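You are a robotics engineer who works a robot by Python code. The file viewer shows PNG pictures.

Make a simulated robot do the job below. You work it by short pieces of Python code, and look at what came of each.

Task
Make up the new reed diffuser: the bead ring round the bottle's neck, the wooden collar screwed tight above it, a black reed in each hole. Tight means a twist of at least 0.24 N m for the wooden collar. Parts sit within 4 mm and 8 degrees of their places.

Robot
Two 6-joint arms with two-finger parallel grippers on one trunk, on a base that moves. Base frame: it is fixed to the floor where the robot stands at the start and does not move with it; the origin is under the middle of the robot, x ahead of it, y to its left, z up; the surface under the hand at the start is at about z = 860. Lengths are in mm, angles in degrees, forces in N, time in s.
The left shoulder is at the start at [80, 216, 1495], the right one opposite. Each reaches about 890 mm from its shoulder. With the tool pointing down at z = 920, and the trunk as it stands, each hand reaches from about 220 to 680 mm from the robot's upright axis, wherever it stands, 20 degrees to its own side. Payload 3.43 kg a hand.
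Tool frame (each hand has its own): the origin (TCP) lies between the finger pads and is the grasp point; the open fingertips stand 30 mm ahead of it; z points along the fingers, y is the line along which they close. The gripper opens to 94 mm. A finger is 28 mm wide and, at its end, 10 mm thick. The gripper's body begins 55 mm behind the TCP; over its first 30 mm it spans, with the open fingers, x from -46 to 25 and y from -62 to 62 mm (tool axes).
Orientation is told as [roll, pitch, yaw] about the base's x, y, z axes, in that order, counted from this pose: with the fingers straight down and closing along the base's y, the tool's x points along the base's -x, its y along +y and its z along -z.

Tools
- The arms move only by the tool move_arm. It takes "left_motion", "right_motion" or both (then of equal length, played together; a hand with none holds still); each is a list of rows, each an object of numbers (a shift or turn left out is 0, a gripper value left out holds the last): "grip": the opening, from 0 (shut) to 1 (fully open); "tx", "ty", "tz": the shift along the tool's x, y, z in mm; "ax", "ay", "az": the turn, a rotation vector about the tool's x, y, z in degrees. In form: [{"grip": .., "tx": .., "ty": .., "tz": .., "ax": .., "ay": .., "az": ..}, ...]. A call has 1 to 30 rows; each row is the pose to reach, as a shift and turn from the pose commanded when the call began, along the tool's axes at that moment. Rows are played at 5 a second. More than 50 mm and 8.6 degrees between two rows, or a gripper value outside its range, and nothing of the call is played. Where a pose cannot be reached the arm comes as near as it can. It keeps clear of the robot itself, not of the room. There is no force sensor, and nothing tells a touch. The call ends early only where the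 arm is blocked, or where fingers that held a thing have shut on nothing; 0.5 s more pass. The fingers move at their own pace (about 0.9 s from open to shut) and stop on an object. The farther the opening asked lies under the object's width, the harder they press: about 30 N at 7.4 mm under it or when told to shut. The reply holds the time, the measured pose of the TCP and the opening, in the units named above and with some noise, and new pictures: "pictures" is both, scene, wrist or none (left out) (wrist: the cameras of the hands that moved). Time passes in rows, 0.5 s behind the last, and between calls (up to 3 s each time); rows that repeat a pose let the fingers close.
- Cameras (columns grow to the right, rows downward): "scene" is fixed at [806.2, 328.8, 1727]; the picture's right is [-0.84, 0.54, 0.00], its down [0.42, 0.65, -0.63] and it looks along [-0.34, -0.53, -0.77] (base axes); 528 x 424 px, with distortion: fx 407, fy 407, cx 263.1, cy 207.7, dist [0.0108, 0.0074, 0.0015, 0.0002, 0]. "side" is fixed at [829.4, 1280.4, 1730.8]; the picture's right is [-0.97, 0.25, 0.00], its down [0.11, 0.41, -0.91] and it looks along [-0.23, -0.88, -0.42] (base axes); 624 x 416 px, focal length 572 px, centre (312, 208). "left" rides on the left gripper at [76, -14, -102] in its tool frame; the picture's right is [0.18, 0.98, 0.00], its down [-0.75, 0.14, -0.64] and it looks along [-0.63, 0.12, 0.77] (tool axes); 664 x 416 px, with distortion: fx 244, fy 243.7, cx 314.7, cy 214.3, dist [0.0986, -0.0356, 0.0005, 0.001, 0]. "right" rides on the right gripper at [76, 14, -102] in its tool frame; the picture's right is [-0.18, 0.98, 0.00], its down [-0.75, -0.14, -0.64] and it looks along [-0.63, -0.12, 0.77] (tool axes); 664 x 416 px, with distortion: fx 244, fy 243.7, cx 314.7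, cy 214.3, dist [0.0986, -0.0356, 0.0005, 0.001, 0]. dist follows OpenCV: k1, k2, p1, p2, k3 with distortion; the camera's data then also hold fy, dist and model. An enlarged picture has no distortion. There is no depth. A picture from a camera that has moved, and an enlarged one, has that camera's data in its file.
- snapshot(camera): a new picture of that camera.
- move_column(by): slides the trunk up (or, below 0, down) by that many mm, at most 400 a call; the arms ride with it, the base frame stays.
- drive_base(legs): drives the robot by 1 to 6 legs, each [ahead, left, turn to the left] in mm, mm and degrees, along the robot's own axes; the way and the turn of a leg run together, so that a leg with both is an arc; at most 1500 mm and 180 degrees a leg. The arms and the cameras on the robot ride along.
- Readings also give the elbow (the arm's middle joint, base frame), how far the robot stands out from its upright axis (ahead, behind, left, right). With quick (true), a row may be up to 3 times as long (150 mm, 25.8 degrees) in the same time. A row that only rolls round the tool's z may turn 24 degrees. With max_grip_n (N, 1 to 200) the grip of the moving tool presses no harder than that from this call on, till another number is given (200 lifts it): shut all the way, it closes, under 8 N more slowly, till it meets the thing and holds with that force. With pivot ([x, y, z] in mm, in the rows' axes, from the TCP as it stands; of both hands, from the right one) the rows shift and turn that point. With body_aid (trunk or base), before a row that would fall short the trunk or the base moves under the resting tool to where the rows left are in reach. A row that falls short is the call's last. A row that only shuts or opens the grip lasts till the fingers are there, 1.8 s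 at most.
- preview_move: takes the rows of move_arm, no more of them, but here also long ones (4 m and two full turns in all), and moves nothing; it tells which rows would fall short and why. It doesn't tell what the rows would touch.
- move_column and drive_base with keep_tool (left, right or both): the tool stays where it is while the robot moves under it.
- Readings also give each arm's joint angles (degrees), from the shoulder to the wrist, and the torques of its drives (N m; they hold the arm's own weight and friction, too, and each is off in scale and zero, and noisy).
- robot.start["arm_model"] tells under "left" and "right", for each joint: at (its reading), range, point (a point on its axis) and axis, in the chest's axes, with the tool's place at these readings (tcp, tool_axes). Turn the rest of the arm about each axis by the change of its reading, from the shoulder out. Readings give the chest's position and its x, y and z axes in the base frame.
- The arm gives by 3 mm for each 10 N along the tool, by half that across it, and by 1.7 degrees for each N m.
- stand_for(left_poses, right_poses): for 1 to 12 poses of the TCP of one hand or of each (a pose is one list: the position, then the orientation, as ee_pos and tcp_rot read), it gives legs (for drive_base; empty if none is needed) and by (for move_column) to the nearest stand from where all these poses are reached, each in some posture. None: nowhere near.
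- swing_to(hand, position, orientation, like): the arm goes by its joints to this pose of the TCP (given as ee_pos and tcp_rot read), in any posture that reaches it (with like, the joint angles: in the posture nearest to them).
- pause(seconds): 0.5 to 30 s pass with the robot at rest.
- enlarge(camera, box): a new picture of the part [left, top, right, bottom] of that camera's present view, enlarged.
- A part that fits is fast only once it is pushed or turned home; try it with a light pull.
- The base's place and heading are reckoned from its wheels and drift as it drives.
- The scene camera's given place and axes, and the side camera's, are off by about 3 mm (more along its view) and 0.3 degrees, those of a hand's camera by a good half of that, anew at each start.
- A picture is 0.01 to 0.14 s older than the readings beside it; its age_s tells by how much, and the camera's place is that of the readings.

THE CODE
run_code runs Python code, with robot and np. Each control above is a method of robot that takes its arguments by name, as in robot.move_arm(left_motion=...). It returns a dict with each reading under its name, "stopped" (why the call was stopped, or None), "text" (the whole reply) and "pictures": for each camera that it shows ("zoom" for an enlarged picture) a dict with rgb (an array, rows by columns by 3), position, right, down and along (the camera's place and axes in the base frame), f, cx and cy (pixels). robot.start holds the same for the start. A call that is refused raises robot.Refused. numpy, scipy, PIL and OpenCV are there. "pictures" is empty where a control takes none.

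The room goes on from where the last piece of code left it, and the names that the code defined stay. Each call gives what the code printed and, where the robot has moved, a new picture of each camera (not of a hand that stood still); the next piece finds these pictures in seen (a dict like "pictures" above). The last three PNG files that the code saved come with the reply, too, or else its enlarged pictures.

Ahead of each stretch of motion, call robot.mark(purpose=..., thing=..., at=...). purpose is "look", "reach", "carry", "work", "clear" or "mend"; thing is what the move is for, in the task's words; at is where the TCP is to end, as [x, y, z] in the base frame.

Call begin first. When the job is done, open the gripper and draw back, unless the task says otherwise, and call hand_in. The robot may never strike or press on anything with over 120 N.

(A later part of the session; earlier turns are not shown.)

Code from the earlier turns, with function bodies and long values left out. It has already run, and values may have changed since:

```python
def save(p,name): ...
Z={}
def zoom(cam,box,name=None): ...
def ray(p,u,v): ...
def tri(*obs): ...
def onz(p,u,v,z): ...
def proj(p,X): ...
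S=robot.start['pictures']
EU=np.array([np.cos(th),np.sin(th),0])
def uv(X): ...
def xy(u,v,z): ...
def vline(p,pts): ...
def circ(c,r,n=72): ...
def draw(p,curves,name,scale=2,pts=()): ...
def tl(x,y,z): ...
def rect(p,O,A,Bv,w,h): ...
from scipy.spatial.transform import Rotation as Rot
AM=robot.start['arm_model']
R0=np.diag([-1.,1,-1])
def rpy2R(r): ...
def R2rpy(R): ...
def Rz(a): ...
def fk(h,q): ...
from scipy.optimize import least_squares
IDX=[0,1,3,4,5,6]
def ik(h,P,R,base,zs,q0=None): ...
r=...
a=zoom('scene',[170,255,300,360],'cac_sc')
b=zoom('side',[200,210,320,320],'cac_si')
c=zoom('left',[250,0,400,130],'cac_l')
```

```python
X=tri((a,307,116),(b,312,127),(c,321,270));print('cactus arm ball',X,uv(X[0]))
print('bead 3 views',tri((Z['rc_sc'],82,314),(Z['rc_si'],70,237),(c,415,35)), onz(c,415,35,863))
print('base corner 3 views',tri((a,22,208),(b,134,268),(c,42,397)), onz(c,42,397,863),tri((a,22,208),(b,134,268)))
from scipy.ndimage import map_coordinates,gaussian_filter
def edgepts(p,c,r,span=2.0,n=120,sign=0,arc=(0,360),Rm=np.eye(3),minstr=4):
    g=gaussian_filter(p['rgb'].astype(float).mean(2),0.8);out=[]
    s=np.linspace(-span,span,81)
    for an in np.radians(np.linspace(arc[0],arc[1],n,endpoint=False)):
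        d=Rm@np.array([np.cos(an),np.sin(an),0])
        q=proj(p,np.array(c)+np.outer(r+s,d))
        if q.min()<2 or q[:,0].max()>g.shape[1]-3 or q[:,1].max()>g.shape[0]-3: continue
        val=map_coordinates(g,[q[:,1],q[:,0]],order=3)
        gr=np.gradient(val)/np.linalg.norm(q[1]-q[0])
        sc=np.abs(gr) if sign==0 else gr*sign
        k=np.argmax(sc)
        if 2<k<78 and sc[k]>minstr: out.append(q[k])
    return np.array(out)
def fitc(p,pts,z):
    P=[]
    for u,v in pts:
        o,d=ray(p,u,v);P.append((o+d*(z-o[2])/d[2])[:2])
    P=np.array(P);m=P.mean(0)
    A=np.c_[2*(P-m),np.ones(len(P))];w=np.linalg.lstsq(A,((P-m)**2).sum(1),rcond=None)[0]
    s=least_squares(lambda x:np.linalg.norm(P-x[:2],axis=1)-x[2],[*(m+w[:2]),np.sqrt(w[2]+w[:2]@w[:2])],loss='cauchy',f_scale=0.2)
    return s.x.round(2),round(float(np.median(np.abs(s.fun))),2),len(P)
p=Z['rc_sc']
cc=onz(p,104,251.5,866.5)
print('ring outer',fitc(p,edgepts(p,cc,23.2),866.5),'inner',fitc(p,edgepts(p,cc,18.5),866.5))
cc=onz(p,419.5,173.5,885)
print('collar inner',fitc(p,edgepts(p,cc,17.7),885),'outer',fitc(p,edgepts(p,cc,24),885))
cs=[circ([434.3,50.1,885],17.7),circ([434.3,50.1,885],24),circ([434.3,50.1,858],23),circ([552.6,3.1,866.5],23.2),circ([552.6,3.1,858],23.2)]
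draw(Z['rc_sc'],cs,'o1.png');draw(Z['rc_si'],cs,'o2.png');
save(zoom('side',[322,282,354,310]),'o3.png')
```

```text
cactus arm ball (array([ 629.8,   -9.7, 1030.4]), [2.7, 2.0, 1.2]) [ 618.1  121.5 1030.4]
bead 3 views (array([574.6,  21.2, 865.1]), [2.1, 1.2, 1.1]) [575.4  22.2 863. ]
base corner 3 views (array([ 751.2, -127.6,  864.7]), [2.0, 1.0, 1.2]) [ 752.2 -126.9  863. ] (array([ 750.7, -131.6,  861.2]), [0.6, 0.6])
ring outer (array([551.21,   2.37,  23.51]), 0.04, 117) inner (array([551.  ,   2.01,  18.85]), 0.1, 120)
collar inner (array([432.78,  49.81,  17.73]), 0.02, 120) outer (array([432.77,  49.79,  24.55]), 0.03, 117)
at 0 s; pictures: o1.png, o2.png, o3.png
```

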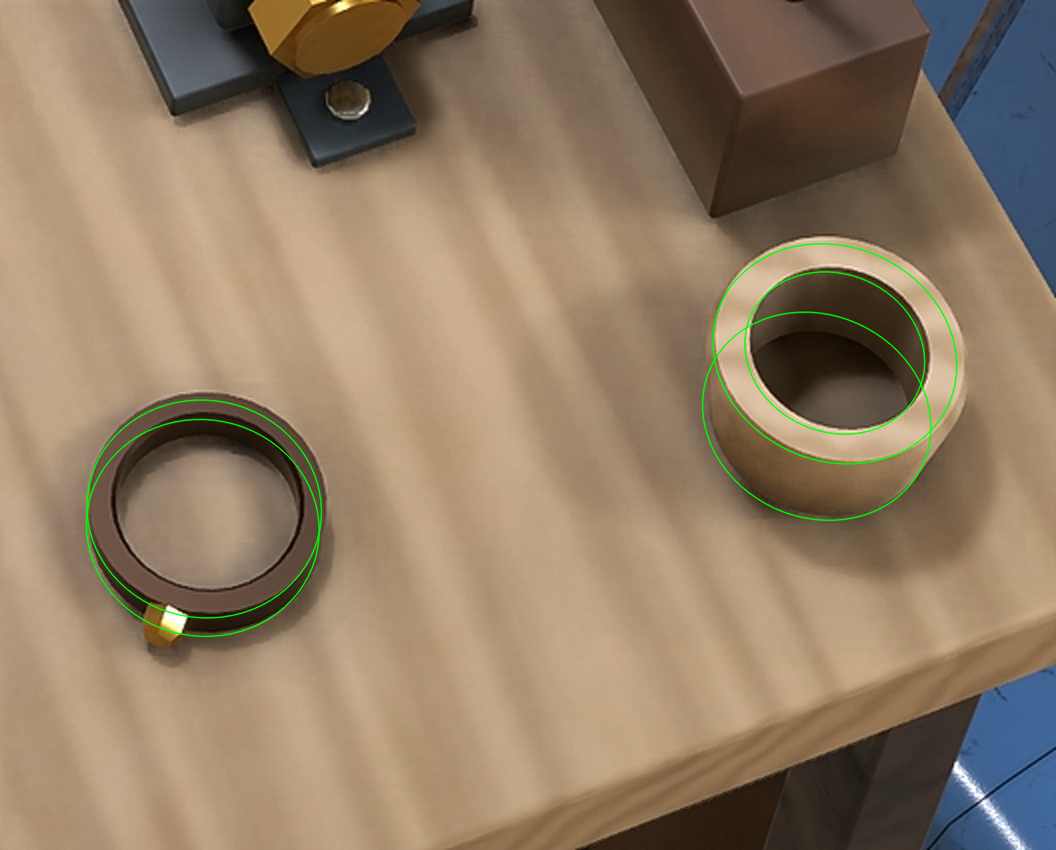

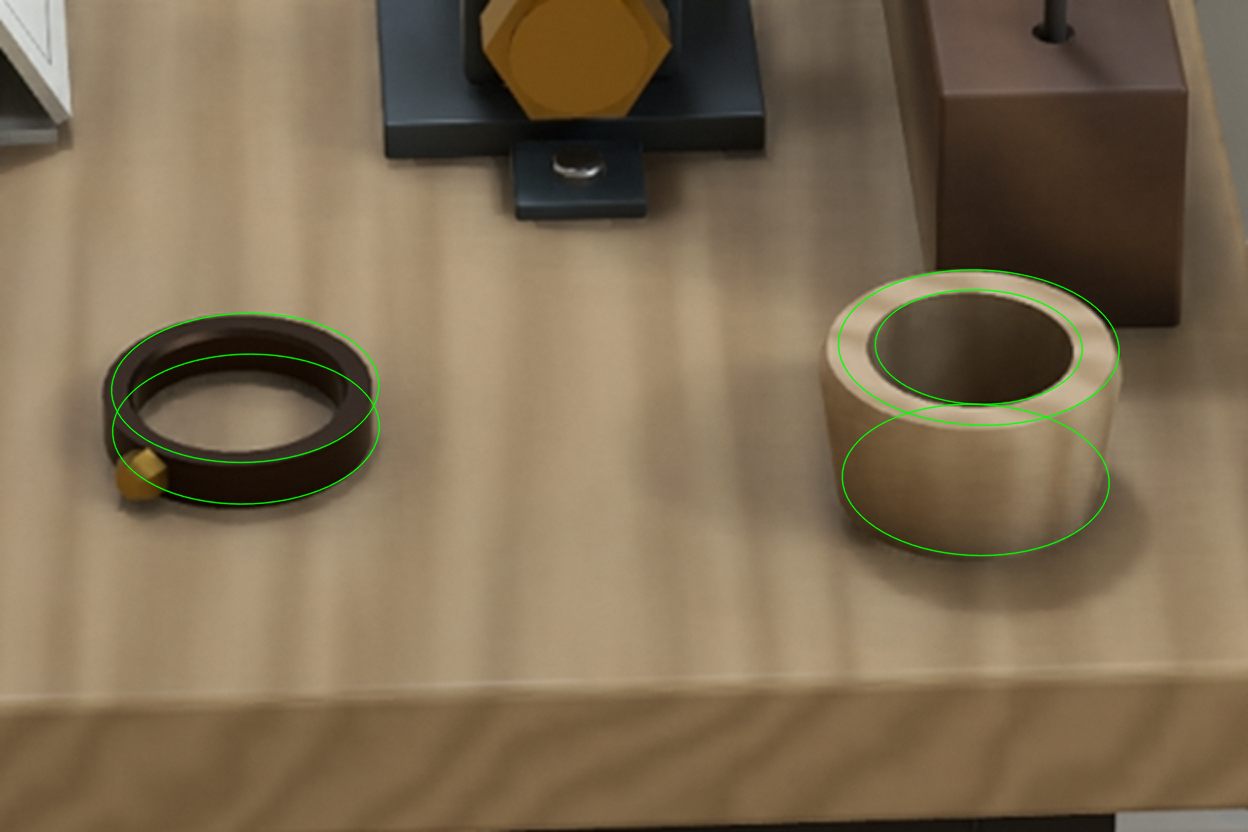

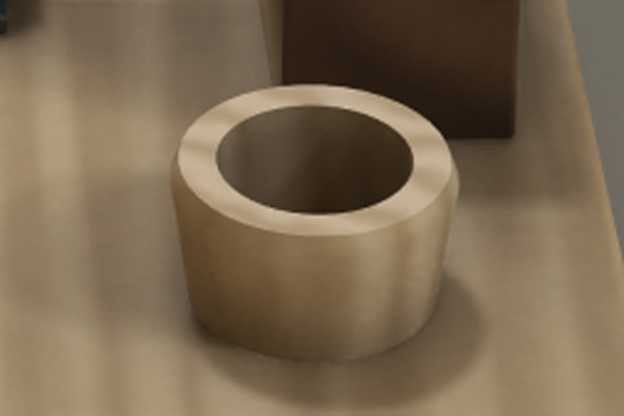

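```python
from scipy.spatial.transform import Slerp
from scipy.ndimage import gaussian_filter1d
CMD={};LAST={}
def sync(r,hands=('left','right')):
    for h in hands:
        g=CMD[h][2] if h in CMD else 94.
        CMD[h]=[np.array(r[h+'_ee_pos'],float),rpy2R(r[h+'_tcp_rot']),g]
sync(robot.start);LAST.update(robot.start)
def plan(start,wps,vmax=42,wmax=7.5,blend=25,n=None,nmin=2):
    """wps: (pos,R,grip mm), None holds; rounded corners, eased ends"""
    P=[np.array(start[0],float)];R=[start[1]];G=[start[2]]
    for w in wps:
        P.append(P[-1] if w[0] is None else np.array(w[0],float));R.append(R[-1] if w[1] is None else w[1]);G.append(G[-1] if len(w)<3 or w[2] is None else w[2])
    RR=Rot.from_matrix(np.array(R));P=np.array(P)
    L=[max(np.linalg.norm(P[i+1]-P[i]),np.degrees((RR[i+1]*RR[i].inv()).magnitude())*vmax/wmax,1e-2) for i in range(len(P)-1)]
    s=np.r_[0,np.cumsum(L)];N=600;ss=np.linspace(0,s[-1],N)
    Q=Slerp(s,RR)(np.clip(ss,0,s[-1])).as_quat()
    for i in range(1,N):
        if Q[i]@Q[i-1]<0:Q[i]*=-1
    D=np.c_[np.stack([np.interp(ss,s,P[:,k]) for k in range(3)],1),Q,np.interp(ss,s,G)]
    if len(wps)>1 and blend>0:
        E=np.vstack([2*D[0]-D[:0:-1],D,2*D[-1]-D[-2::-1]])
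        D=gaussian_filter1d(E,min(blend/(ss[1]),N/4.1),axis=0)[N-1:2*N-1]
    if n is None: n=max(nmin,int(np.ceil(s[-1]/vmax+2)))
    k=np.arange(n)+.5;w=np.minimum(1,np.minimum(k,n-k)/2.0);t=np.cumsum(w)/w.sum()*s[-1]
    D=np.stack([np.interp(t,ss,D[:,k]) for k in range(8)],1)
    return [[d[:3],Rot.from_quat(d[3:7]).as_matrix(),float(np.clip(d[7],0,94))] for d in D]
def rows(start,poses,grip=True):
    out=[]
    for p,R,g in poses:
        t=start[1].T@(p-start[0]);a=Rot.from_matrix(start[1].T@R).as_rotvec(degrees=True)
        d=dict(tx=float(t[0]),ty=float(t[1]),tz=float(t[2]),ax=float(a[0]),ay=float(a[1]),az=float(a[2]))
        if grip:d['grip']=float(np.clip(g/94,0,1))
        out.append(d)
    return out
def show(r,hands=('left','right')):
    LAST.update(r)
    print('t',r.get('clock'),'stopped',r['stopped'],'base',r.get('robot x, y, heading'),'chest',r.get('chest position'))
    for h in hands: print(h,r[h+'_ee_pos'],r[h+'_tcp_rot'],'w',r[h+'_grip_width'],'q',r[h+'_joint angles'],'tau',r[h+'_joint torques'])
def play(left=None,right=None,**kw):
    a={};hs=[]
    for h,ps in(('left',left),('right',right)):
        if ps:
            ch=any(abs(p[2]-CMD[h][2])>1e-3 for p in ps)
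            a[h+'_motion']=rows(CMD[h],ps,ch);hs.append(h)
    r=robot.move_arm(**a,**kw)
    for h,ps in(('left',left),('right',right)):
        if ps: CMD[h]=[ps[-1][0].copy(),ps[-1][1].copy(),ps[-1][2]]
    show(r,hs)
    for h in hs:
        e=np.array(r[h+'_ee_pos'])-CMD[h][0];print(' err',e.round(1))
        if r['stopped'] or np.linalg.norm(e)>4: print(r['text'])
    return r
Rd=rpy2R([0,0,0])
ps=plan(CMD['left'],[([549,4,1120],Rd,80),([550,4,1000],None,70),([552.5,4,935],None,68)])
print(len(ps),robot.preview_move(left_motion=rows(CMD['left'],ps))['text'])
robot.mark(purpose='reach',thing='bead ring',at=[552.5,4,890])
r=play(left=ps)
print(r['text'])
zoom('left',[200,40,440,220],'ring_l1');
```

```text
10 left hand would fall short: row 2, 3, 4 (row 2: joint 5 at its end (1 is at the shoulder); short by 20.0 mm and 0.0 degrees; another posture of the arm reaches the last pose; with body_aid the robot looks for a place from which the rows are in reach)
t 1.3 stopped None base [0.5, -0.1, -0.2] chest [0.5, -1.1, 1494.3]
left [634.7, -10.4, 1179.0] [0.0, -0.1, 0.1] w 90.0 q [-22.1, 48.4, 0.0, 66.8, 0.0, -115.2, 22.2] tau [-0.53, 20.91, 0.03, 5.7, -0.16, 0.02, 0.15]
 err [ 82.2 -14.4 244. ]
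clock: 1.3
left_ee_pos: [634.7, -10.4, 1179.0]
left_tcp_rot: [0.0, -0.1, 0.1]
left_grip_width: 90.0
left_joint angles: [-22.1, 48.4, 0.0, 66.8, 0.0, -115.2, 22.2]
left_joint torques: [-0.53, 20.91, 0.03, 5.7, -0.16, 0.02, 0.15]
left_elbow: [353.4, 102.7, 1282.5]
left hand out of reach, approached as far as the arm can: row 2 (row 2: joint 5 at its end (1 is at the shoulder); short by 19.0 mm and 0.0 degrees)
right_ee_pos: [352.4, -297.2, 998.1]
right_tcp_rot: [-0.1, 0.0, 0.0]
right_grip_width: 94.0
right_joint angles: [16.4, -10.0, 0.0, 119.9, -0.1, -109.9, -16.4]
right_joint torques: [-0.44, 4.79, 0.04, 9.2, 0.01, 0.02, -0.01]
right_elbow: [53.1, -206.1, 1130.7]
left joints allow a turn about the tool's z of: [190.0, -150.0]
trunk travel left (down, up): [-826.0, 14.0]
robot x, y, heading: [0.5, -0.1, -0.2]
stands out: [686.0, 332.0, 307.0, 358.0]
chest position: [0.5, -1.1, 1494.3]
chest axes: [[1.0, 0.0, -0.0002], [0.0, 1.0, 0.0001], [0.0002, -0.0001, 1.0]]
clock: 1.3
left_ee_pos: [634.7, -10.4, 1179.0]
left_tcp_rot: [0.0, -0.1, 0.1]
left_grip_width: 90.0
left_joint angles: [-22.1, 48.4, 0.0, 66.8, 0.0, -115.2, 22.2]
left_joint torques: [-0.53, 20.91, 0.03, 5.7, -0.16, 0.02, 0.15]
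left_elbow: [353.4, 102.7, 1282.5]
left hand out of reach, approached as far as the arm can: row 2 (row 2: joint 5 at its end (1 is at the shoulder); short by 19.0 mm and 0.0 degrees)
right_ee_pos: [352.4, -297.2, 998.1]
right_tcp_rot: [-0.1, 0.0, 0.0]
right_grip_width: 94.0
right_joint angles: [16.4, -10.0, 0.0, 119.9, -0.1, -109.9, -16.4]
right_joint torques: [-0.44, 4.79, 0.04, 9.2, 0.01, 0.02, -0.01]
right_elbow: [53.1, -206.1, 1130.7]
left joints allow a turn about the tool's z of: [190.0, -150.0]
trunk travel left (down, up): [-826.0, 14.0]
robot x, y, heading: [0.5, -0.1, -0.2]
stands out: [686.0, 332.0, 307.0, 358.0]
chest position: [0.5, -1.1, 1494.3]
chest axes: [[1.0, 0.0, -0.0002], [0.0, 1.0, 0.0001], [0.0002, -0.0001, 1.0]]
at 1 s; pictures: scene, left, side, 033_zoom.png
```

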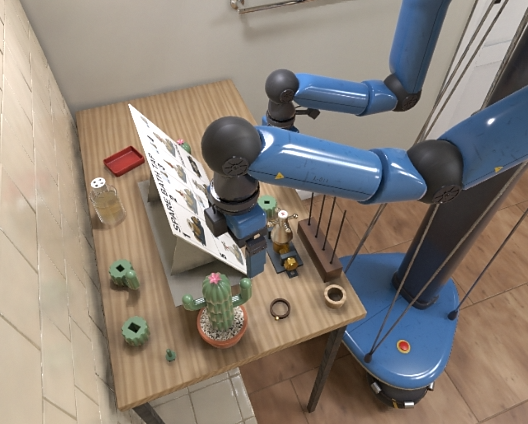

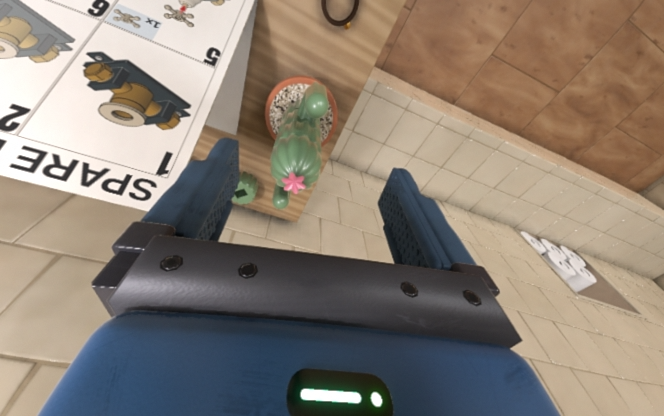

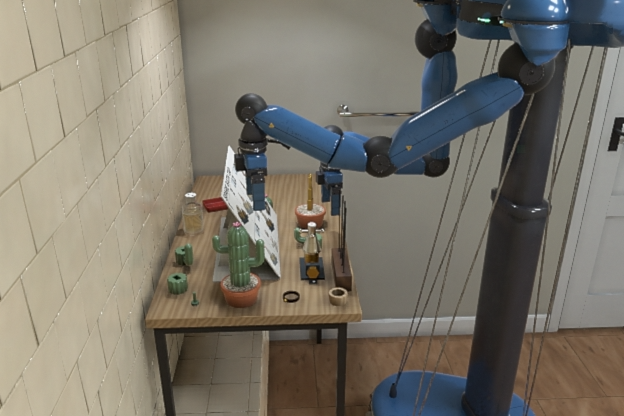

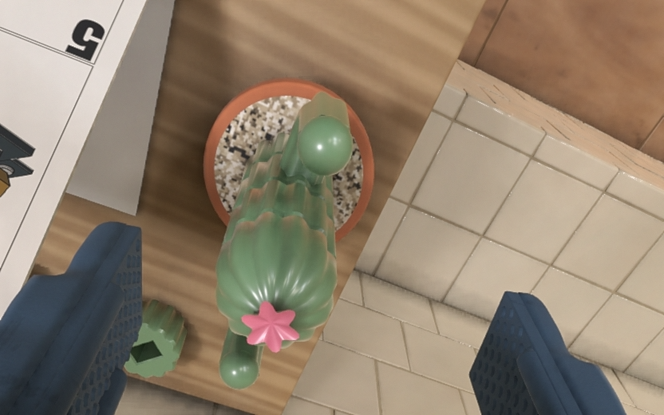

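```python
sync(r,['left']);CMD['left'][2]=90.
def check(h,ps,start=None,verbose=True):
    out=robot.preview_move(**{h+'_motion':rows(start or CMD[h],ps,False)})
    if verbose: print(len(ps),'rows:',out['text'])
    return 'fall short' not in out['text']
ps=plan(CMD['left'],[([566,2,1110],rpy2R([0,-11,0]),80),([552,4,1010],Rd,70),([552.5,4,935],None,68)],blend=20)
if check('left',ps):
    r=play(left=ps)
    zoom('left',[200,30,440,200],'ring_l1');
```

```text
9 rows: every row is in reach
t 3.5 stopped None base [0.5, -0.1, -0.2] chest [0.7, -1.1, 1494.3]
left [553.6, 5.3, 933.4] [0.0, 0.3, 0.1] w 67.9 q [-23.9, 28.2, 0.0, 58.6, 0.1, -87.0, 24.1] tau [-0.52, 15.34, 0.08, 6.27, -0.13, 0.03, 0.11]
 err [ 1.1  1.3 -1.6]
at 3 s; pictures: scene, left, side, 037_zoom.png
```

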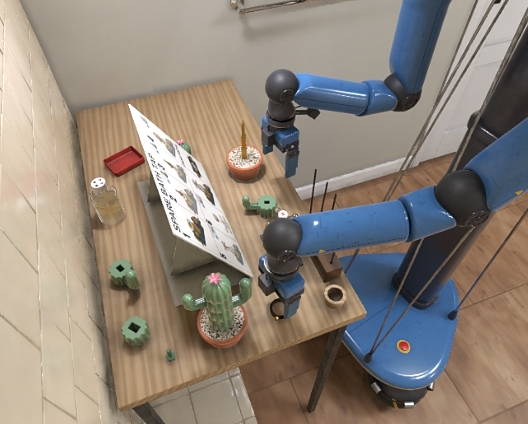

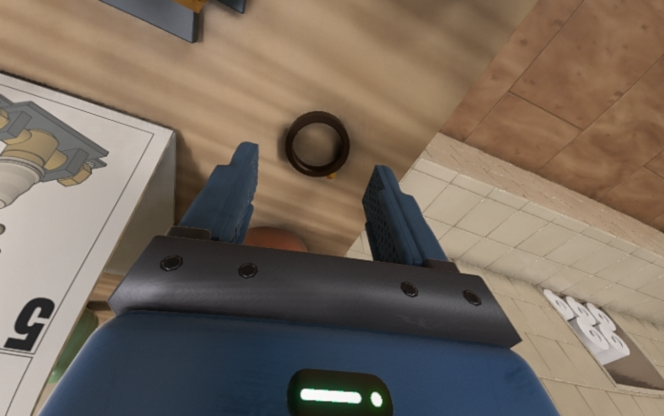

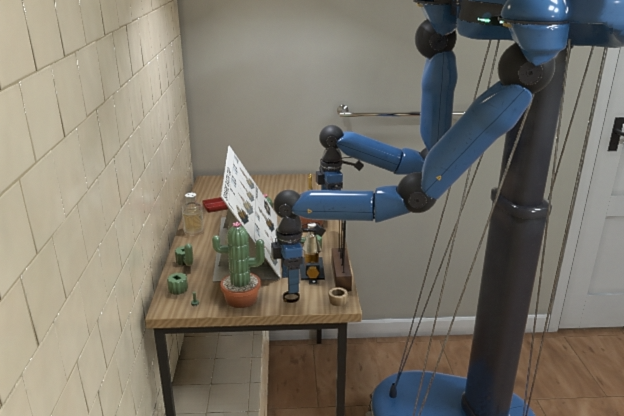

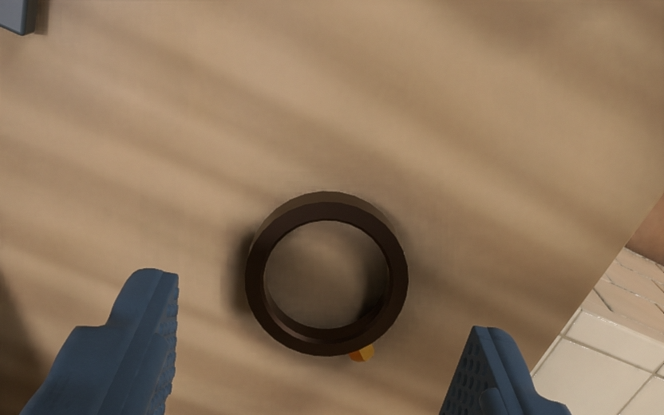

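```python
p=zoom('left',[235,95,405,200],'ring_l2')
print({k:v for k,v in p.items() if k!='rgb'})
def gam(p,g=0.55):
    q=dict(p);q['rgb']=(255*(p['rgb']/255.)**g).astype(np.uint8);return q
Pm=np.array(r['left_ee_pos']);Rm=rpy2R(r['left_tcp_rot'])
def fingers(Pm,Rm,w):
    out=[]
    for s in(-1,1):
        out.append(np.array([Pm+Rm@np.array(v) for v in [(14,s*w/2,0),(14,s*w/2,30),(-14,s*w/2,30),(-14,s*w/2,0)]]))
        out.append(np.array([Pm+Rm@np.array(v) for v in [(14,s*w/2,30),(14,s*(w/2+10),30),(-14,s*(w/2+10),30),(-14,s*w/2,30)]]))
    return out
F=fingers(Pm,Rm,67.9)
draw(gam(p),F+[circ([553,4,868],23.5),circ([553,4,868],18.8)],'o1.png')
draw(zoom('side',[262,250,322,310],'f_si'),F,'o2.png')
draw(zoom('scene',[250,265,315,330],'f_sc'),F,'o3.png');
```

```text
{'position': array([ 477.8,   -9.7, 1035.4]), 'right': array([-1.859e-01,  9.826e-01,  5.000e-04]), 'down': array([0.7558, 0.1428, 0.6391]), 'along': array([ 0.6279,  0.1191, -0.7692]), 'f': 964.5, 'cx': 311.9, 'cy': 466.7, 'age_s': 0.039}
at 3 s; pictures: o1.png, o2.png, o3.png
```

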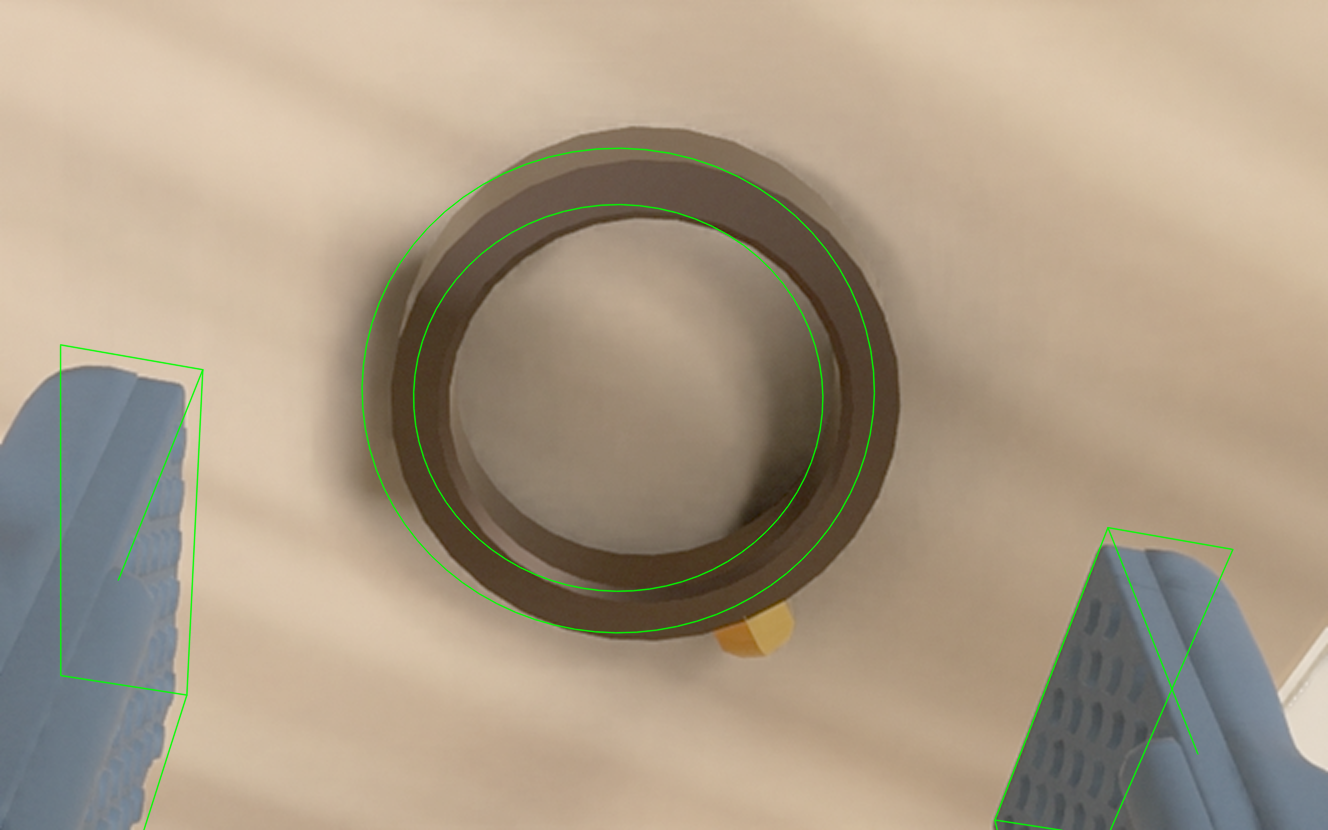

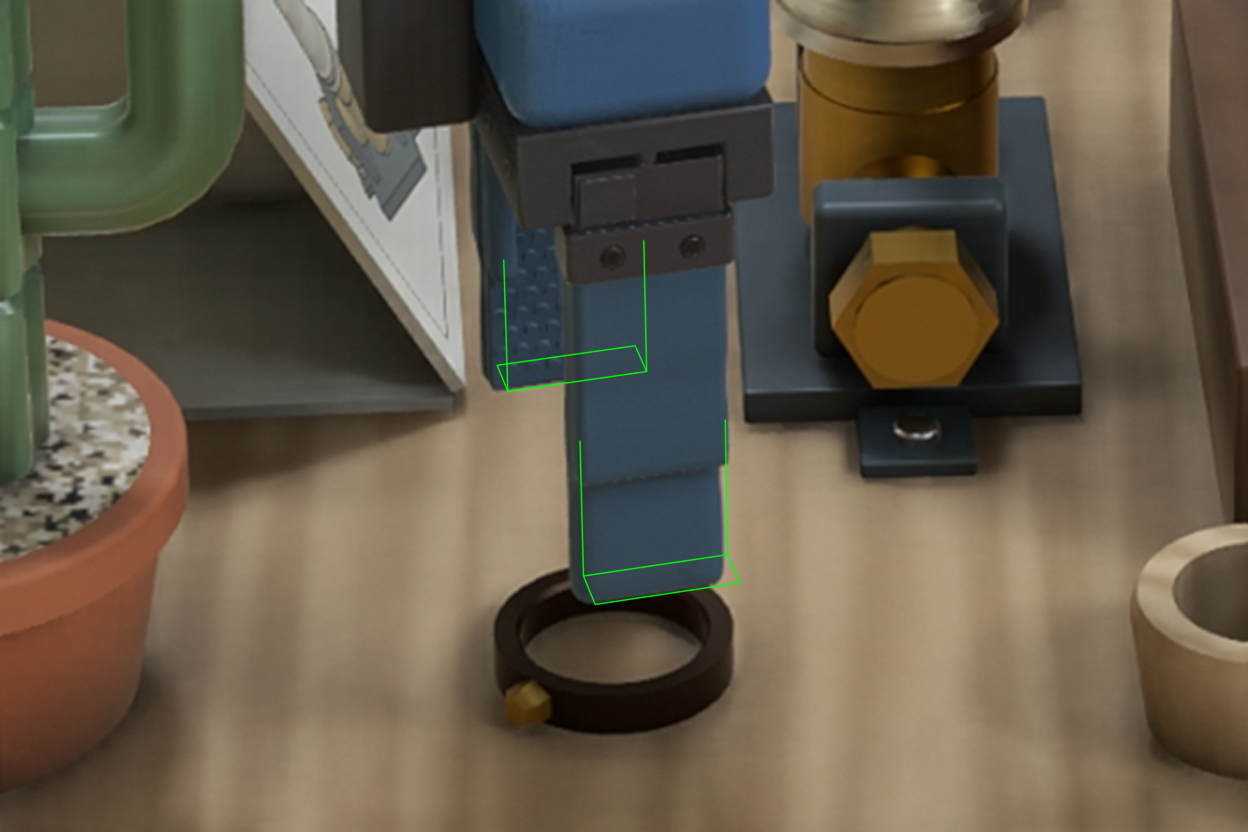

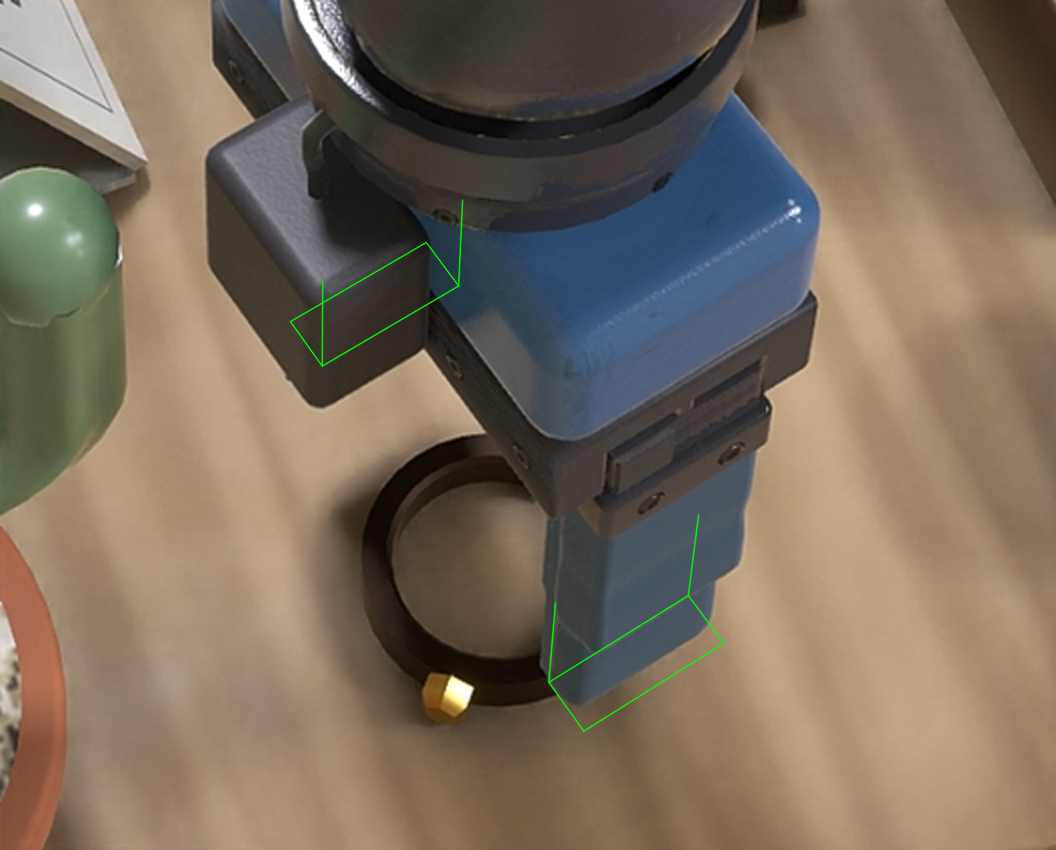

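```python
sync(r,['left'])
ps=plan(CMD['left'],[([552.5,7,892],Rd,60)],vmax=20)
ps+=[[ps[-1][0],ps[-1][1],0.]]
if check('left',ps):
    r=play(left=ps)
    p=zoom('left',[235,105,405,210],'ring_l3');zoom('side',[262,265,322,310],'f_si');zoom('scene',[290,155,365,270],'r_sc2')
```

```text
6 rows: every row is in reach
t 5.9 stopped None base [0.5, -0.1, -0.2] chest [0.5, -1.1, 1494.3]
left [550.6, 7.3, 892.9] [-0.2, -0.1, -0.1] w 45.1 q [-23.8, 29.6, 0.0, 48.9, 0.2, -78.3, 23.7] tau [-0.27, 16.03, 0.14, 5.52, -0.14, -0.06, 0.18]
 err [-1.9  0.3  0.9]
at 6 s; pictures: scene, left, side, 044_zoom.png, 045_zoom.png, 046_zoom.png
```

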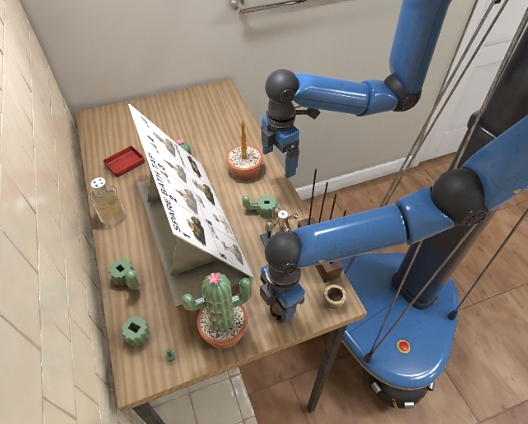

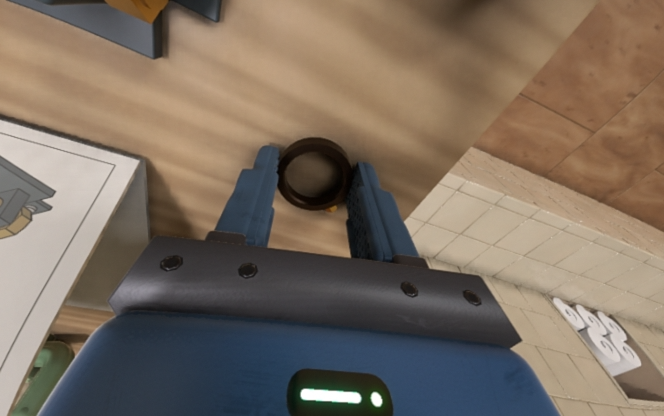

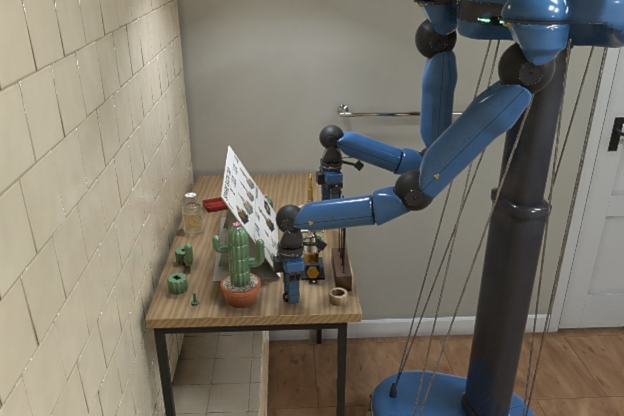

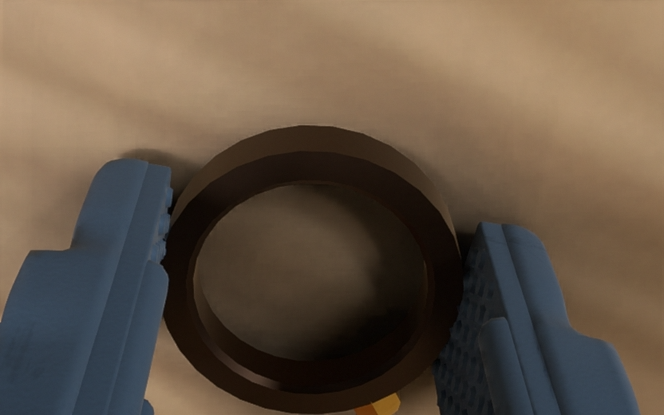

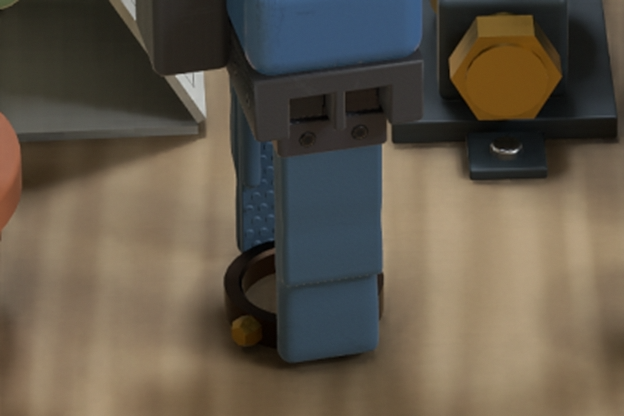

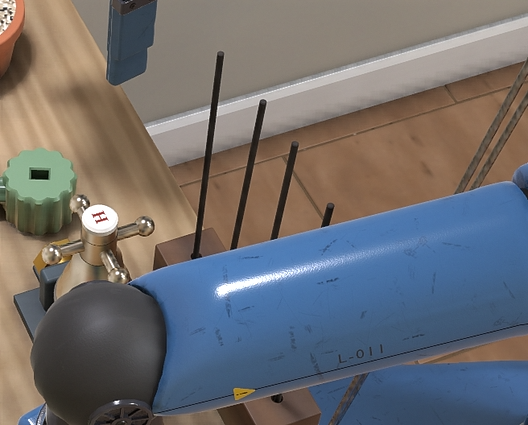

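```python
for a_,b_ in [((220,53),(311,8)),((263,101),(323.5,29)),((295,143),(332,48)),((331,204),(335,75))]:
    X=tri((Z['r_sc2'],*a_),(Z['r_si'],*b_));print('reed top',X,uv(X[0]))
def seg(a,b,step=8):
    a=np.array(a,float);b=np.array(b,float);n=int(np.linalg.norm(b-a)/step)+2
    return a+np.outer(np.linspace(0,1,n),b-a)
def quad(a,b,c,d,step=12): return np.vstack([seg(p,q,step) for p,q in zip(np.linspace(a,b,int(np.linalg.norm(np.array(b)-a)/step)+2),np.linspace(d,c,int(np.linalg.norm(np.array(b)-a)/step)+2))])
def cyl(c,r,z0,z1): return np.vstack([circ([c[0],c[1],z],r,16) for z in np.linspace(z0,z1,int((z1-z0)/10)+2)]+[np.array([[c[0],c[1],z1]])])
OB={'card':quad(xy(721,25,1121),xy(738,-398,1121),xy(589,-400,864),xy(572,24,864)),
 'strut':quad(xy(754,-55,863),xy(762,-302,863),xy(722,-302,1095),xy(712,-55,1095)),
 'cactus':np.vstack([cyl(xy(678,122,0),30,900,1087),cyl(xy(618,121,0),13,970,1044),cyl(xy(738,122,0),13,990,1060),cyl(xy(678,122,0),54,860,912)]),
 'tap':np.vstack([cyl(xy(477,-29,0),36,980,1008),cyl(xy(477,-29,0),26,860,980),cyl(xy(477,20,0),25,860,910)]),
 'spike':np.vstack([cyl(xy(470,-331,0),8,900,1045),cyl(xy(470,-331,0),54,860,912)]),
 'tray':quad(xy(735,-425,882),xy(860,-425,882),xy(860,-535,882),xy(735,-535,882)),
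 'cact2':cyl([514,-587],28,860,910),
 'block':quad(xy(372,95,910),xy(416,95,910),xy(416,-68,910),xy(372,-68,910)),
 'edge':seg(xy(357,190,860),xy(357,-800,860)),'bar':seg(xy(320,-760,1120),xy(-300,-760,1120))}
HOLES=[np.array(h) for h in [(377.3,-125,908),(384.3,-87,908),(392.6,-47.5,908),(400.2,-8.3,908)]]
for i,h in enumerate(HOLES): OB['reed%d'%(i+1)]=seg(h,h+[0,2,200])
def dbox(X,lo,hi):
    d=np.maximum(np.array(lo)-X,X-np.array(hi));return np.linalg.norm(np.maximum(d,0),axis=1)+np.minimum(d.max(1),0)
def dseg(X,a,b):
    t=np.clip((X-a)@(b-a)/max((b-a)@(b-a),1e-9),0,1);return np.linalg.norm(X-a-np.outer(t,b-a),axis=1)
def handboxes(h,w):
    s=-1 if h=='left' else 1
    return {'f+':([-14,w/2,-55],[14,w/2+14,30]),'f-':([-14,-w/2-14,-55],[14,-w/2,30]),'body':([-25,-55,-105],[25,55,-55]),'box':([-47,-20,-105],[-25,20,-62]),'cam':([66,s*14-18,-122],[96,s*14+18,-92]),'brk':([25,s*10-15,-130],[70,s*10+15,-112])}
def clear(h,P,R,w,pts,skip=(),extra=None):
    res=[];caps={'upper':(pts[1],pts[3],52),'fore':(pts[4]-(pts[5]-pts[4])*.4,pts[5],42),'flange':(pts[5],P-R[:,2]*140,38)}
    if extra: caps.update(extra)
    hb=handboxes(h,w)
    for k,X in OB.items():
        if k in skip: continue
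        Xt=(X-P)@R
        for n,(lo,hi) in hb.items(): res.append((dbox(Xt,lo,hi).min(),k,n))
        for n,(a,b,rr) in caps.items(): res.append((dseg(X,a,b).min()-rr,k,n))
    for n,(lo,hi) in hb.items():
        C=np.array([[x,y,z] for x in(lo[0],hi[0]) for y in(lo[1],hi[1]) for z in(lo[2],hi[2])])@R.T+P
        res.append((934-(C@EU).max(),'wall',n))
        if 'table' not in skip: res.append((C[:,2].min()-860,'table',n))
    for n,(a,b,rr) in caps.items(): res.append((934-max(a@EU,b@EU)-rr,'wall',n))
    return res
def sim(h,ps,base,zs,q0,w=None,skip=(),top=5,extra=None,pr=True):
    best={};q=q0;qs=[];worst=0
    for i,(P,R,g) in enumerate(ps):
        b=base[i] if isinstance(base,list) else base
        q,e,pts=ik(h,P,R,b,zs,q);qs.append(q);worst=max(worst,e)
        for d,k,n in clear(h,P,R,max(g,w or 0),pts,skip,extra(P,R) if extra else None):
            if k not in best or d<best[k][0]: best[k]=(round(float(d)),n,i)
    qs=np.array(qs)
    if pr: print(h,'ikerr',worst,'qmin',qs.min(0),'qmax',qs.max(0),'\n  ',sorted(best.items(),key=lambda x:x[1][0])[:top])
    return qs
def leg(b0,b1):
    t=np.radians(b1[2]-b0[2]);d=(Rz(-b0[2])@np.array([b1[0]-b0[0],b1[1]-b0[1],0]))[:2]
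    V=np.eye(2) if abs(t)<1e-6 else np.array([[np.sin(t),-(1-np.cos(t))],[1-np.cos(t),np.sin(t)]])/t
    a=np.linalg.solve(V,d);return [float(a[0]),float(a[1]),float(b1[2]-b0[2])]
def arc(b0,L,n=12):
    out=[]
    for s in np.linspace(1e-4,1,n):
        t=np.radians(L[2])*s+1e-9;V=np.array([[np.sin(t),-(1-np.cos(t))],[1-np.cos(t),np.sin(t)]])/t
        d=Rz(b0[2])[:2,:2]@V@(np.array(L[:2])*s);out.append((b0[0]+d[0],b0[1]+d[1],b0[2]+L[2]*s))
    return out
def ride(pose,b0,b1,dz=0):
    M=Rz(b1[2]-b0[2]);return [M@(pose[0]-[b0[0],b0[1],0])+[b1[0],b1[1],dz],M@pose[1],pose[2]]
def stand(u,v,hd): X=xy(u,v,0);return (float(X[0]),float(X[1]),hd-12.)
def curbase(r=None):
    r=r or LAST;c=r['chest position'];a=r['chest axes'][0];return (c[0],c[1],float(np.degrees(np.arctan2(a[1],a[0]))))
b0=curbase();SR=stand(175,-230,-20);L=leg(b0,SR);print(b0,SR,L)
pl=plan(CMD['left'],[([549,8,1000],Rd),([556,16,1100],rpy2R([0,-12,0])),([620,110,1190],rpy2R([0,-20,8]))],blend=20)
pr_=plan(CMD['right'],[([430,-300,1125],rpy2R([0,-27,0]))],n=len(pl))
ql=sim('left',pl,b0,1494,LAST['left_joint angles'],47,skip=('table',));qr=sim('right',pr_,b0,1494,LAST['right_joint angles'])
A=arc(b0,L)
sim('left',[ride(pl[-1],b0,b) for b in A],A,1494,ql[-1],47);sim('right',[ride(pr_[-1],b0,b) for b in A],A,1494,qr[-1])
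e=ride(pl[-1],b0,SR);print(uv(e[0]),uv(ride(pr_[-1],b0,SR)[0]))
BT=np.array([780.5,-465.5,990])
pp=plan(e,[(BT+[-8,2,150],rpy2R([0,-6,-15])),(BT+[0,0,70],rpy2R([0,0,-12])),(BT+[0,0,0],None)])
sim('left',pp,SR,1494,ql[-1],60)
check('left',pl);check('right',pr_)
```

```text
reed top (array([ 378.8, -131.2, 1102.2]), [1.4, 1.4]) [ 397.8  -49.6 1102.2]
reed top (array([ 383.3,  -85.9, 1104.8]), [1.5, 1.5]) [ 392.8   -4.3 1104.8]
reed top (array([ 388. ,  -51.6, 1104.9]), [1.3, 1.3]) [ 390.2   30.2 1104.9]
reed top (array([ 399.6,   -7.5, 1105.1]), [1.5, 1.5]) [ 392.4   75.7 1105.1]
(0.5, -1.1, 0.0) (123.35614124033137, -261.3584940618832, -32.0) [192.32377152825956, -219.1499888480761, -32.0]
left ikerr 0 qmin [ -24.2   24.1    0.    51.5   -7.8 -111.9   17.5] qmax [-13.7  31.2   0.   99.6  -0.  -80.5  23.8] 
   [('cactus', (17, 'box', 0)), ('reed4', (34, 'fore', 0)), ('tap', (58, 'f-', 1)), ('reed3', (63, 'cam', 3)), ('card', (66, 'f-', 0))]
right ikerr 0 qmin [ 1.650e+01 -1.020e+01  0.000e+00  1.205e+02  1.000e-01 -1.096e+02
 -1.640e+01] qmax [  18.    -5.2    0.   135.6    8.3 -104.4  -14.1] 
   [('spike', (54, 'f-', 5)), ('tap', (89, 'f+', 4)), ('block', (107, 'f+', 0)), ('reed1', (112, 'f+', 0)), ('table', (112, 'f-', 0))]
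left ikerr 0 qmin [ -13.7   31.2    0.    99.6   -7.8 -111.9   17.5] qmax [ -13.7   31.2    0.    99.6   -7.8 -111.9   17.5] 
   [('card', (36, 'f-', 5)), ('reed4', (37, 'fore', 4)), ('reed3', (44, 'fore', 5)), ('reed2', (50, 'upper', 6)), ('reed1', (57, 'upper', 7))]
right ikerr 0 qmin [  18.    -5.2    0.   135.6    8.3 -104.4  -14.1] qmax [  18.    -5.2    0.   135.6    8.3 -104.4  -14.1] 
   [('spike', (55, 'f-', 2)), ('tap', (116, 'f+', 0)), ('bar', (122, 'body', 11)), ('reed1', (123, 'f+', 0)), ('reed2', (158, 'f+', 0))]
[ 795.1 -337.5 1190. ] [ 476.4 -657.8 1125. ]
left ikerr 0 qmin [ -12.7   31.9    0.    43.6   -7.1 -111.9   18. ] qmax [ -4.   42.6   0.   97.5   0.  -86.2  24. ] 
   [('wall', (27, 'box', 7)), ('card', (29, 'cam', 5)), ('strut', (40, 'cam', 7)), ('table', (100, 'f+', 7)), ('tray', (118, 'f-', 7))]
11 rows: every row is in reach
11 rows: every row is in reach
at 6 s; pictures: scene, side
```

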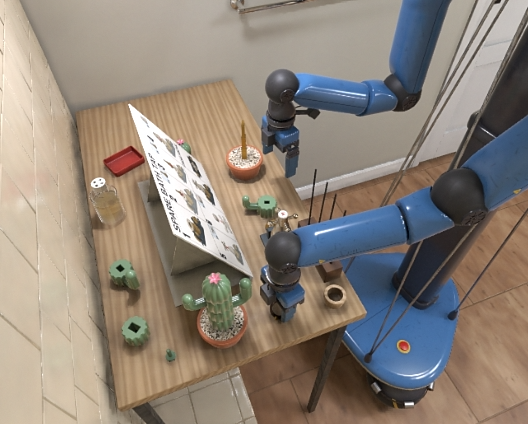

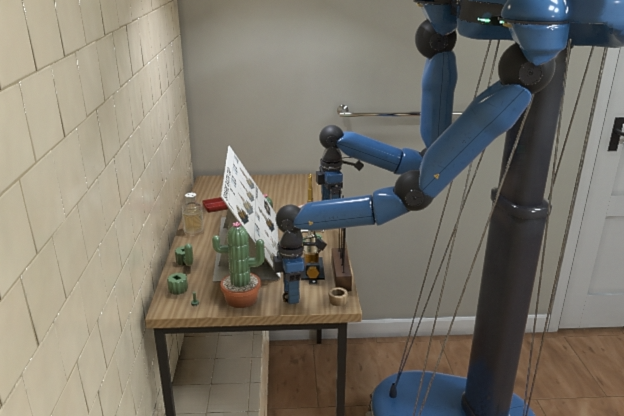

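```python
robot.mark(purpose='carry',thing='bead ring',at=[780.5,-465.5,990])
r=play(left=pl,right=pr_)
if r['stopped'] is None and r['left_grip_width']>40 and abs(r['left_ee_pos'][2]-1190)<5 and abs(r['right_ee_pos'][2]-1125)<5:
    r=robot.drive_base(legs=[L]);show(r);print(r['text']);sync(r);print(curbase(),uv(r['left_ee_pos']))
```

```text
t 8.6 stopped None base [0.5, -0.1, -0.2] chest [0.5, -1.1, 1494.3]
left [616.0, 109.0, 1193.0] [0.0, -20.4, 7.9] w 45.1 q [-14.0, 30.5, 0.0, 101.0, -8.0, -112.2, 17.6] tau [-1.08, 15.57, 0.12, 5.84, -0.3, 0.52, 0.18]
right [431.1, -299.9, 1126.7] [0.1, -27.0, -0.1] w 94.0 q [18.1, -4.9, 0.0, 135.5, 8.5, -104.6, -14.0] tau [-0.74, 5.74, -0.07, 8.58, 0.06, 0.88, 0.03]
 err [-4. -1.  3.]
clock: 8.6
left_ee_pos: [616.0, 109.0, 1193.0]
left_tcp_rot: [0.0, -20.4, 7.9]
left_grip_width: 45.1
left_joint angles: [-14.0, 30.5, 0.0, 101.0, -8.0, -112.2, 17.6]
left_joint torques: [-1.08, 15.57, 0.12, 5.84, -0.3, 0.52, 0.18]
left_elbow: [291.5, 163.9, 1202.4]
right_ee_pos: [431.1, -299.9, 1126.7]
right_tcp_rot: [0.1, -27.0, -0.1]
right_grip_width: 94.0
right_joint angles: [18.1, -4.9, 0.0, 135.5, 8.5, -104.6, -14.0]
right_joint torques: [-0.74, 5.74, -0.07, 8.58, 0.06, 0.88, 0.03]
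right_elbow: [88.0, -214.2, 1131.0]
left joints allow a turn about the tool's z of: [190.0, -150.0]
right joints allow a turn about the tool's z of: [180.0, -150.0]
trunk travel left (down, up): [-826.0, 14.0]
robot x, y, heading: [0.5, -0.1, -0.2]
stands out: [643.0, 332.0, 304.0, 362.0]
chest position: [0.5, -1.1, 1494.3]
chest axes: [[1.0, 0.0, -0.0002], [0.0, 1.0, 0.0], [0.0002, 0.0, 1.0]]
 err [1.1 0.1 1.7]
t 11.1 stopped None base [118.7, -258.2, -31.9] chest [119.7, -255.1, 1494.6]
left [700.5, -489.1, 1192.7] [-0.4, -20.5, -23.9] w 45.1 q [-14.0, 30.5, 0.0, 101.0, -7.9, -112.2, 17.7] tau [-0.54, 15.66, 0.28, 5.56, -0.15, 0.47, 0.18]
right [327.7, -738.1, 1127.9] [0.0, -27.1, -31.9] w 94.0 q [18.1, -4.9, 0.0, 135.5, 8.5, -104.7, -14.0] tau [-0.7, 5.87, 0.14, 9.06, 0.04, 0.94, -0.02]
clock: 11.1
left_ee_pos: [700.5, -489.1, 1192.7]
left_tcp_rot: [-0.4, -20.5, -23.9]
left_grip_width: 45.1
left_joint angles: [-14.0, 30.5, 0.0, 101.0, -7.9, -112.2, 17.7]
left_joint torques: [-0.54, 15.66, 0.28, 5.56, -0.15, 0.47, 0.18]
left_elbow: [452.8, -273.8, 1202.5]
right_ee_pos: [327.7, -738.1, 1127.9]
right_tcp_rot: [0.0, -27.1, -31.9]
right_grip_width: 94.0
right_joint angles: [18.1, -4.9, 0.0, 135.5, 8.5, -104.7, -14.0]
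right_joint torques: [-0.7, 5.87, 0.14, 9.06, 0.04, 0.94, -0.02]
right_elbow: [78.7, -492.2, 1130.9]
trunk travel left (down, up): [-826.0, 14.0]
robot x, y, heading: [118.7, -258.2, -31.9]
stands out: [641.0, 372.0, 357.0, 370.0]
chest position: [119.7, -255.1, 1494.6]
chest axes: [[0.8486, -0.5291, 0.0013], [0.5291, 0.8486, -0.002], [-0.0001, 0.0024, 1.0]]
(119.7, -255.1, -31.943437253076407) [ 786.9 -332.8 1192.7]
at 11 s; pictures: scene, right, left, side
```

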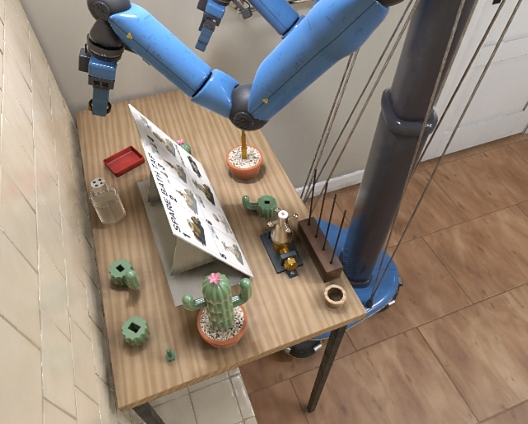

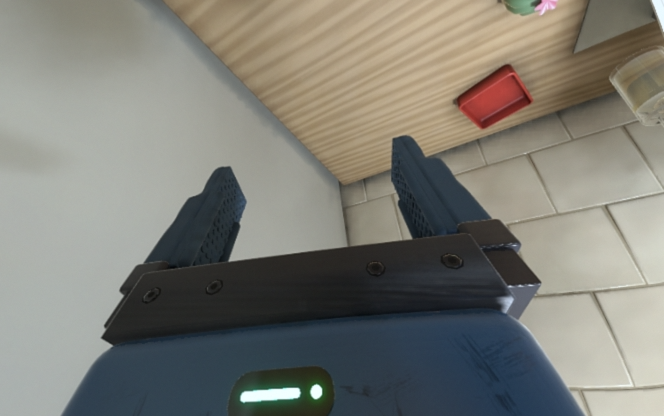

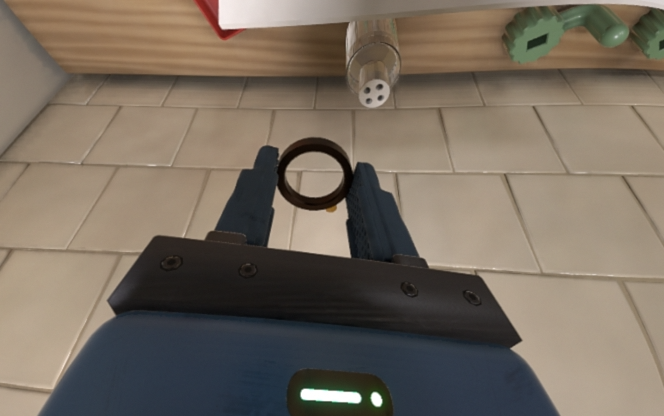

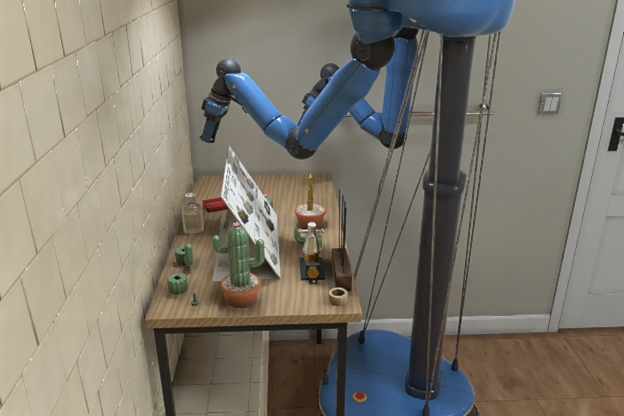

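```python
p=zoom('left',[320,58,430,128],'b_l1')
print(onz(seen['left'],374,93,990))
cc=onz(seen['left'],374,93,990)
e=edgepts(p,cc,16.8,span=2.5,sign=-1)
for z in(985,990,995): print(z,fitc(p,e,z))
f=fitc(p,e,990)[0];u_,v_=proj(p,[f[0],f[1],990])[0]
print(tri((p,u_,v_),(Z['b_sc'],179.5,104),(Z['b_si'],293.5,70)))
q=Z['b_sc'];print('scene radius',fitc(q,edgepts(q,onz(q,179.5,104,990),16.8,sign=-1),990))
def totool(p,r,h='left'):
    P=np.array(r[h+'_ee_pos']);R=rpy2R(r[h+'_tcp_rot']);q=dict(p)
    q['position']=R.T@(p['position']-P)
    for k in('right','down','along'):q[k]=R.T@p[k]
    return q
p2=totool(zoom('left',[255,135,375,215],'ring_h'),r);print({k:v for k,v in p2.items() if k!='rgb'})
draw(p,[circ([f[0],f[1],990],f[2])],'o1.png')
draw(gam(p2),[circ([-2,0,23],23.5),circ([-2,0,33],23.5),circ([-2,0,23],18.8)],'o2.png');
```

```text
[ 785.  -453.6  990. ]
985 (array([ 790.07, -453.59,   17.55]), 0.03, 118)
990 (array([ 786.57, -453.67,   17.23]), 0.03, 118)
995 (array([ 783.07, -453.75,   16.91]), 0.02, 118)
(array([ 780.5, -454.6,  997.1]), [1.2, 3.1, 2.9])
scene radius (array([ 779.16, -467.21,   17.09]), 0.03, 120)
{'position': array([  76.8067101 ,  -14.32293399, -102.07087168]), 'right': array([ 0.18327579,  0.98304554, -0.00129485]), 'down': array([-0.75334322,  0.13949619, -0.64270137]), 'along': array([-0.63160573,  0.11878209,  0.7661525 ]), 'f': 1275.9, 'cx': 330.5, 'cy': 411.3, 'age_s': 0.031}
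at 11 s; pictures: o1.png, o2.png
```

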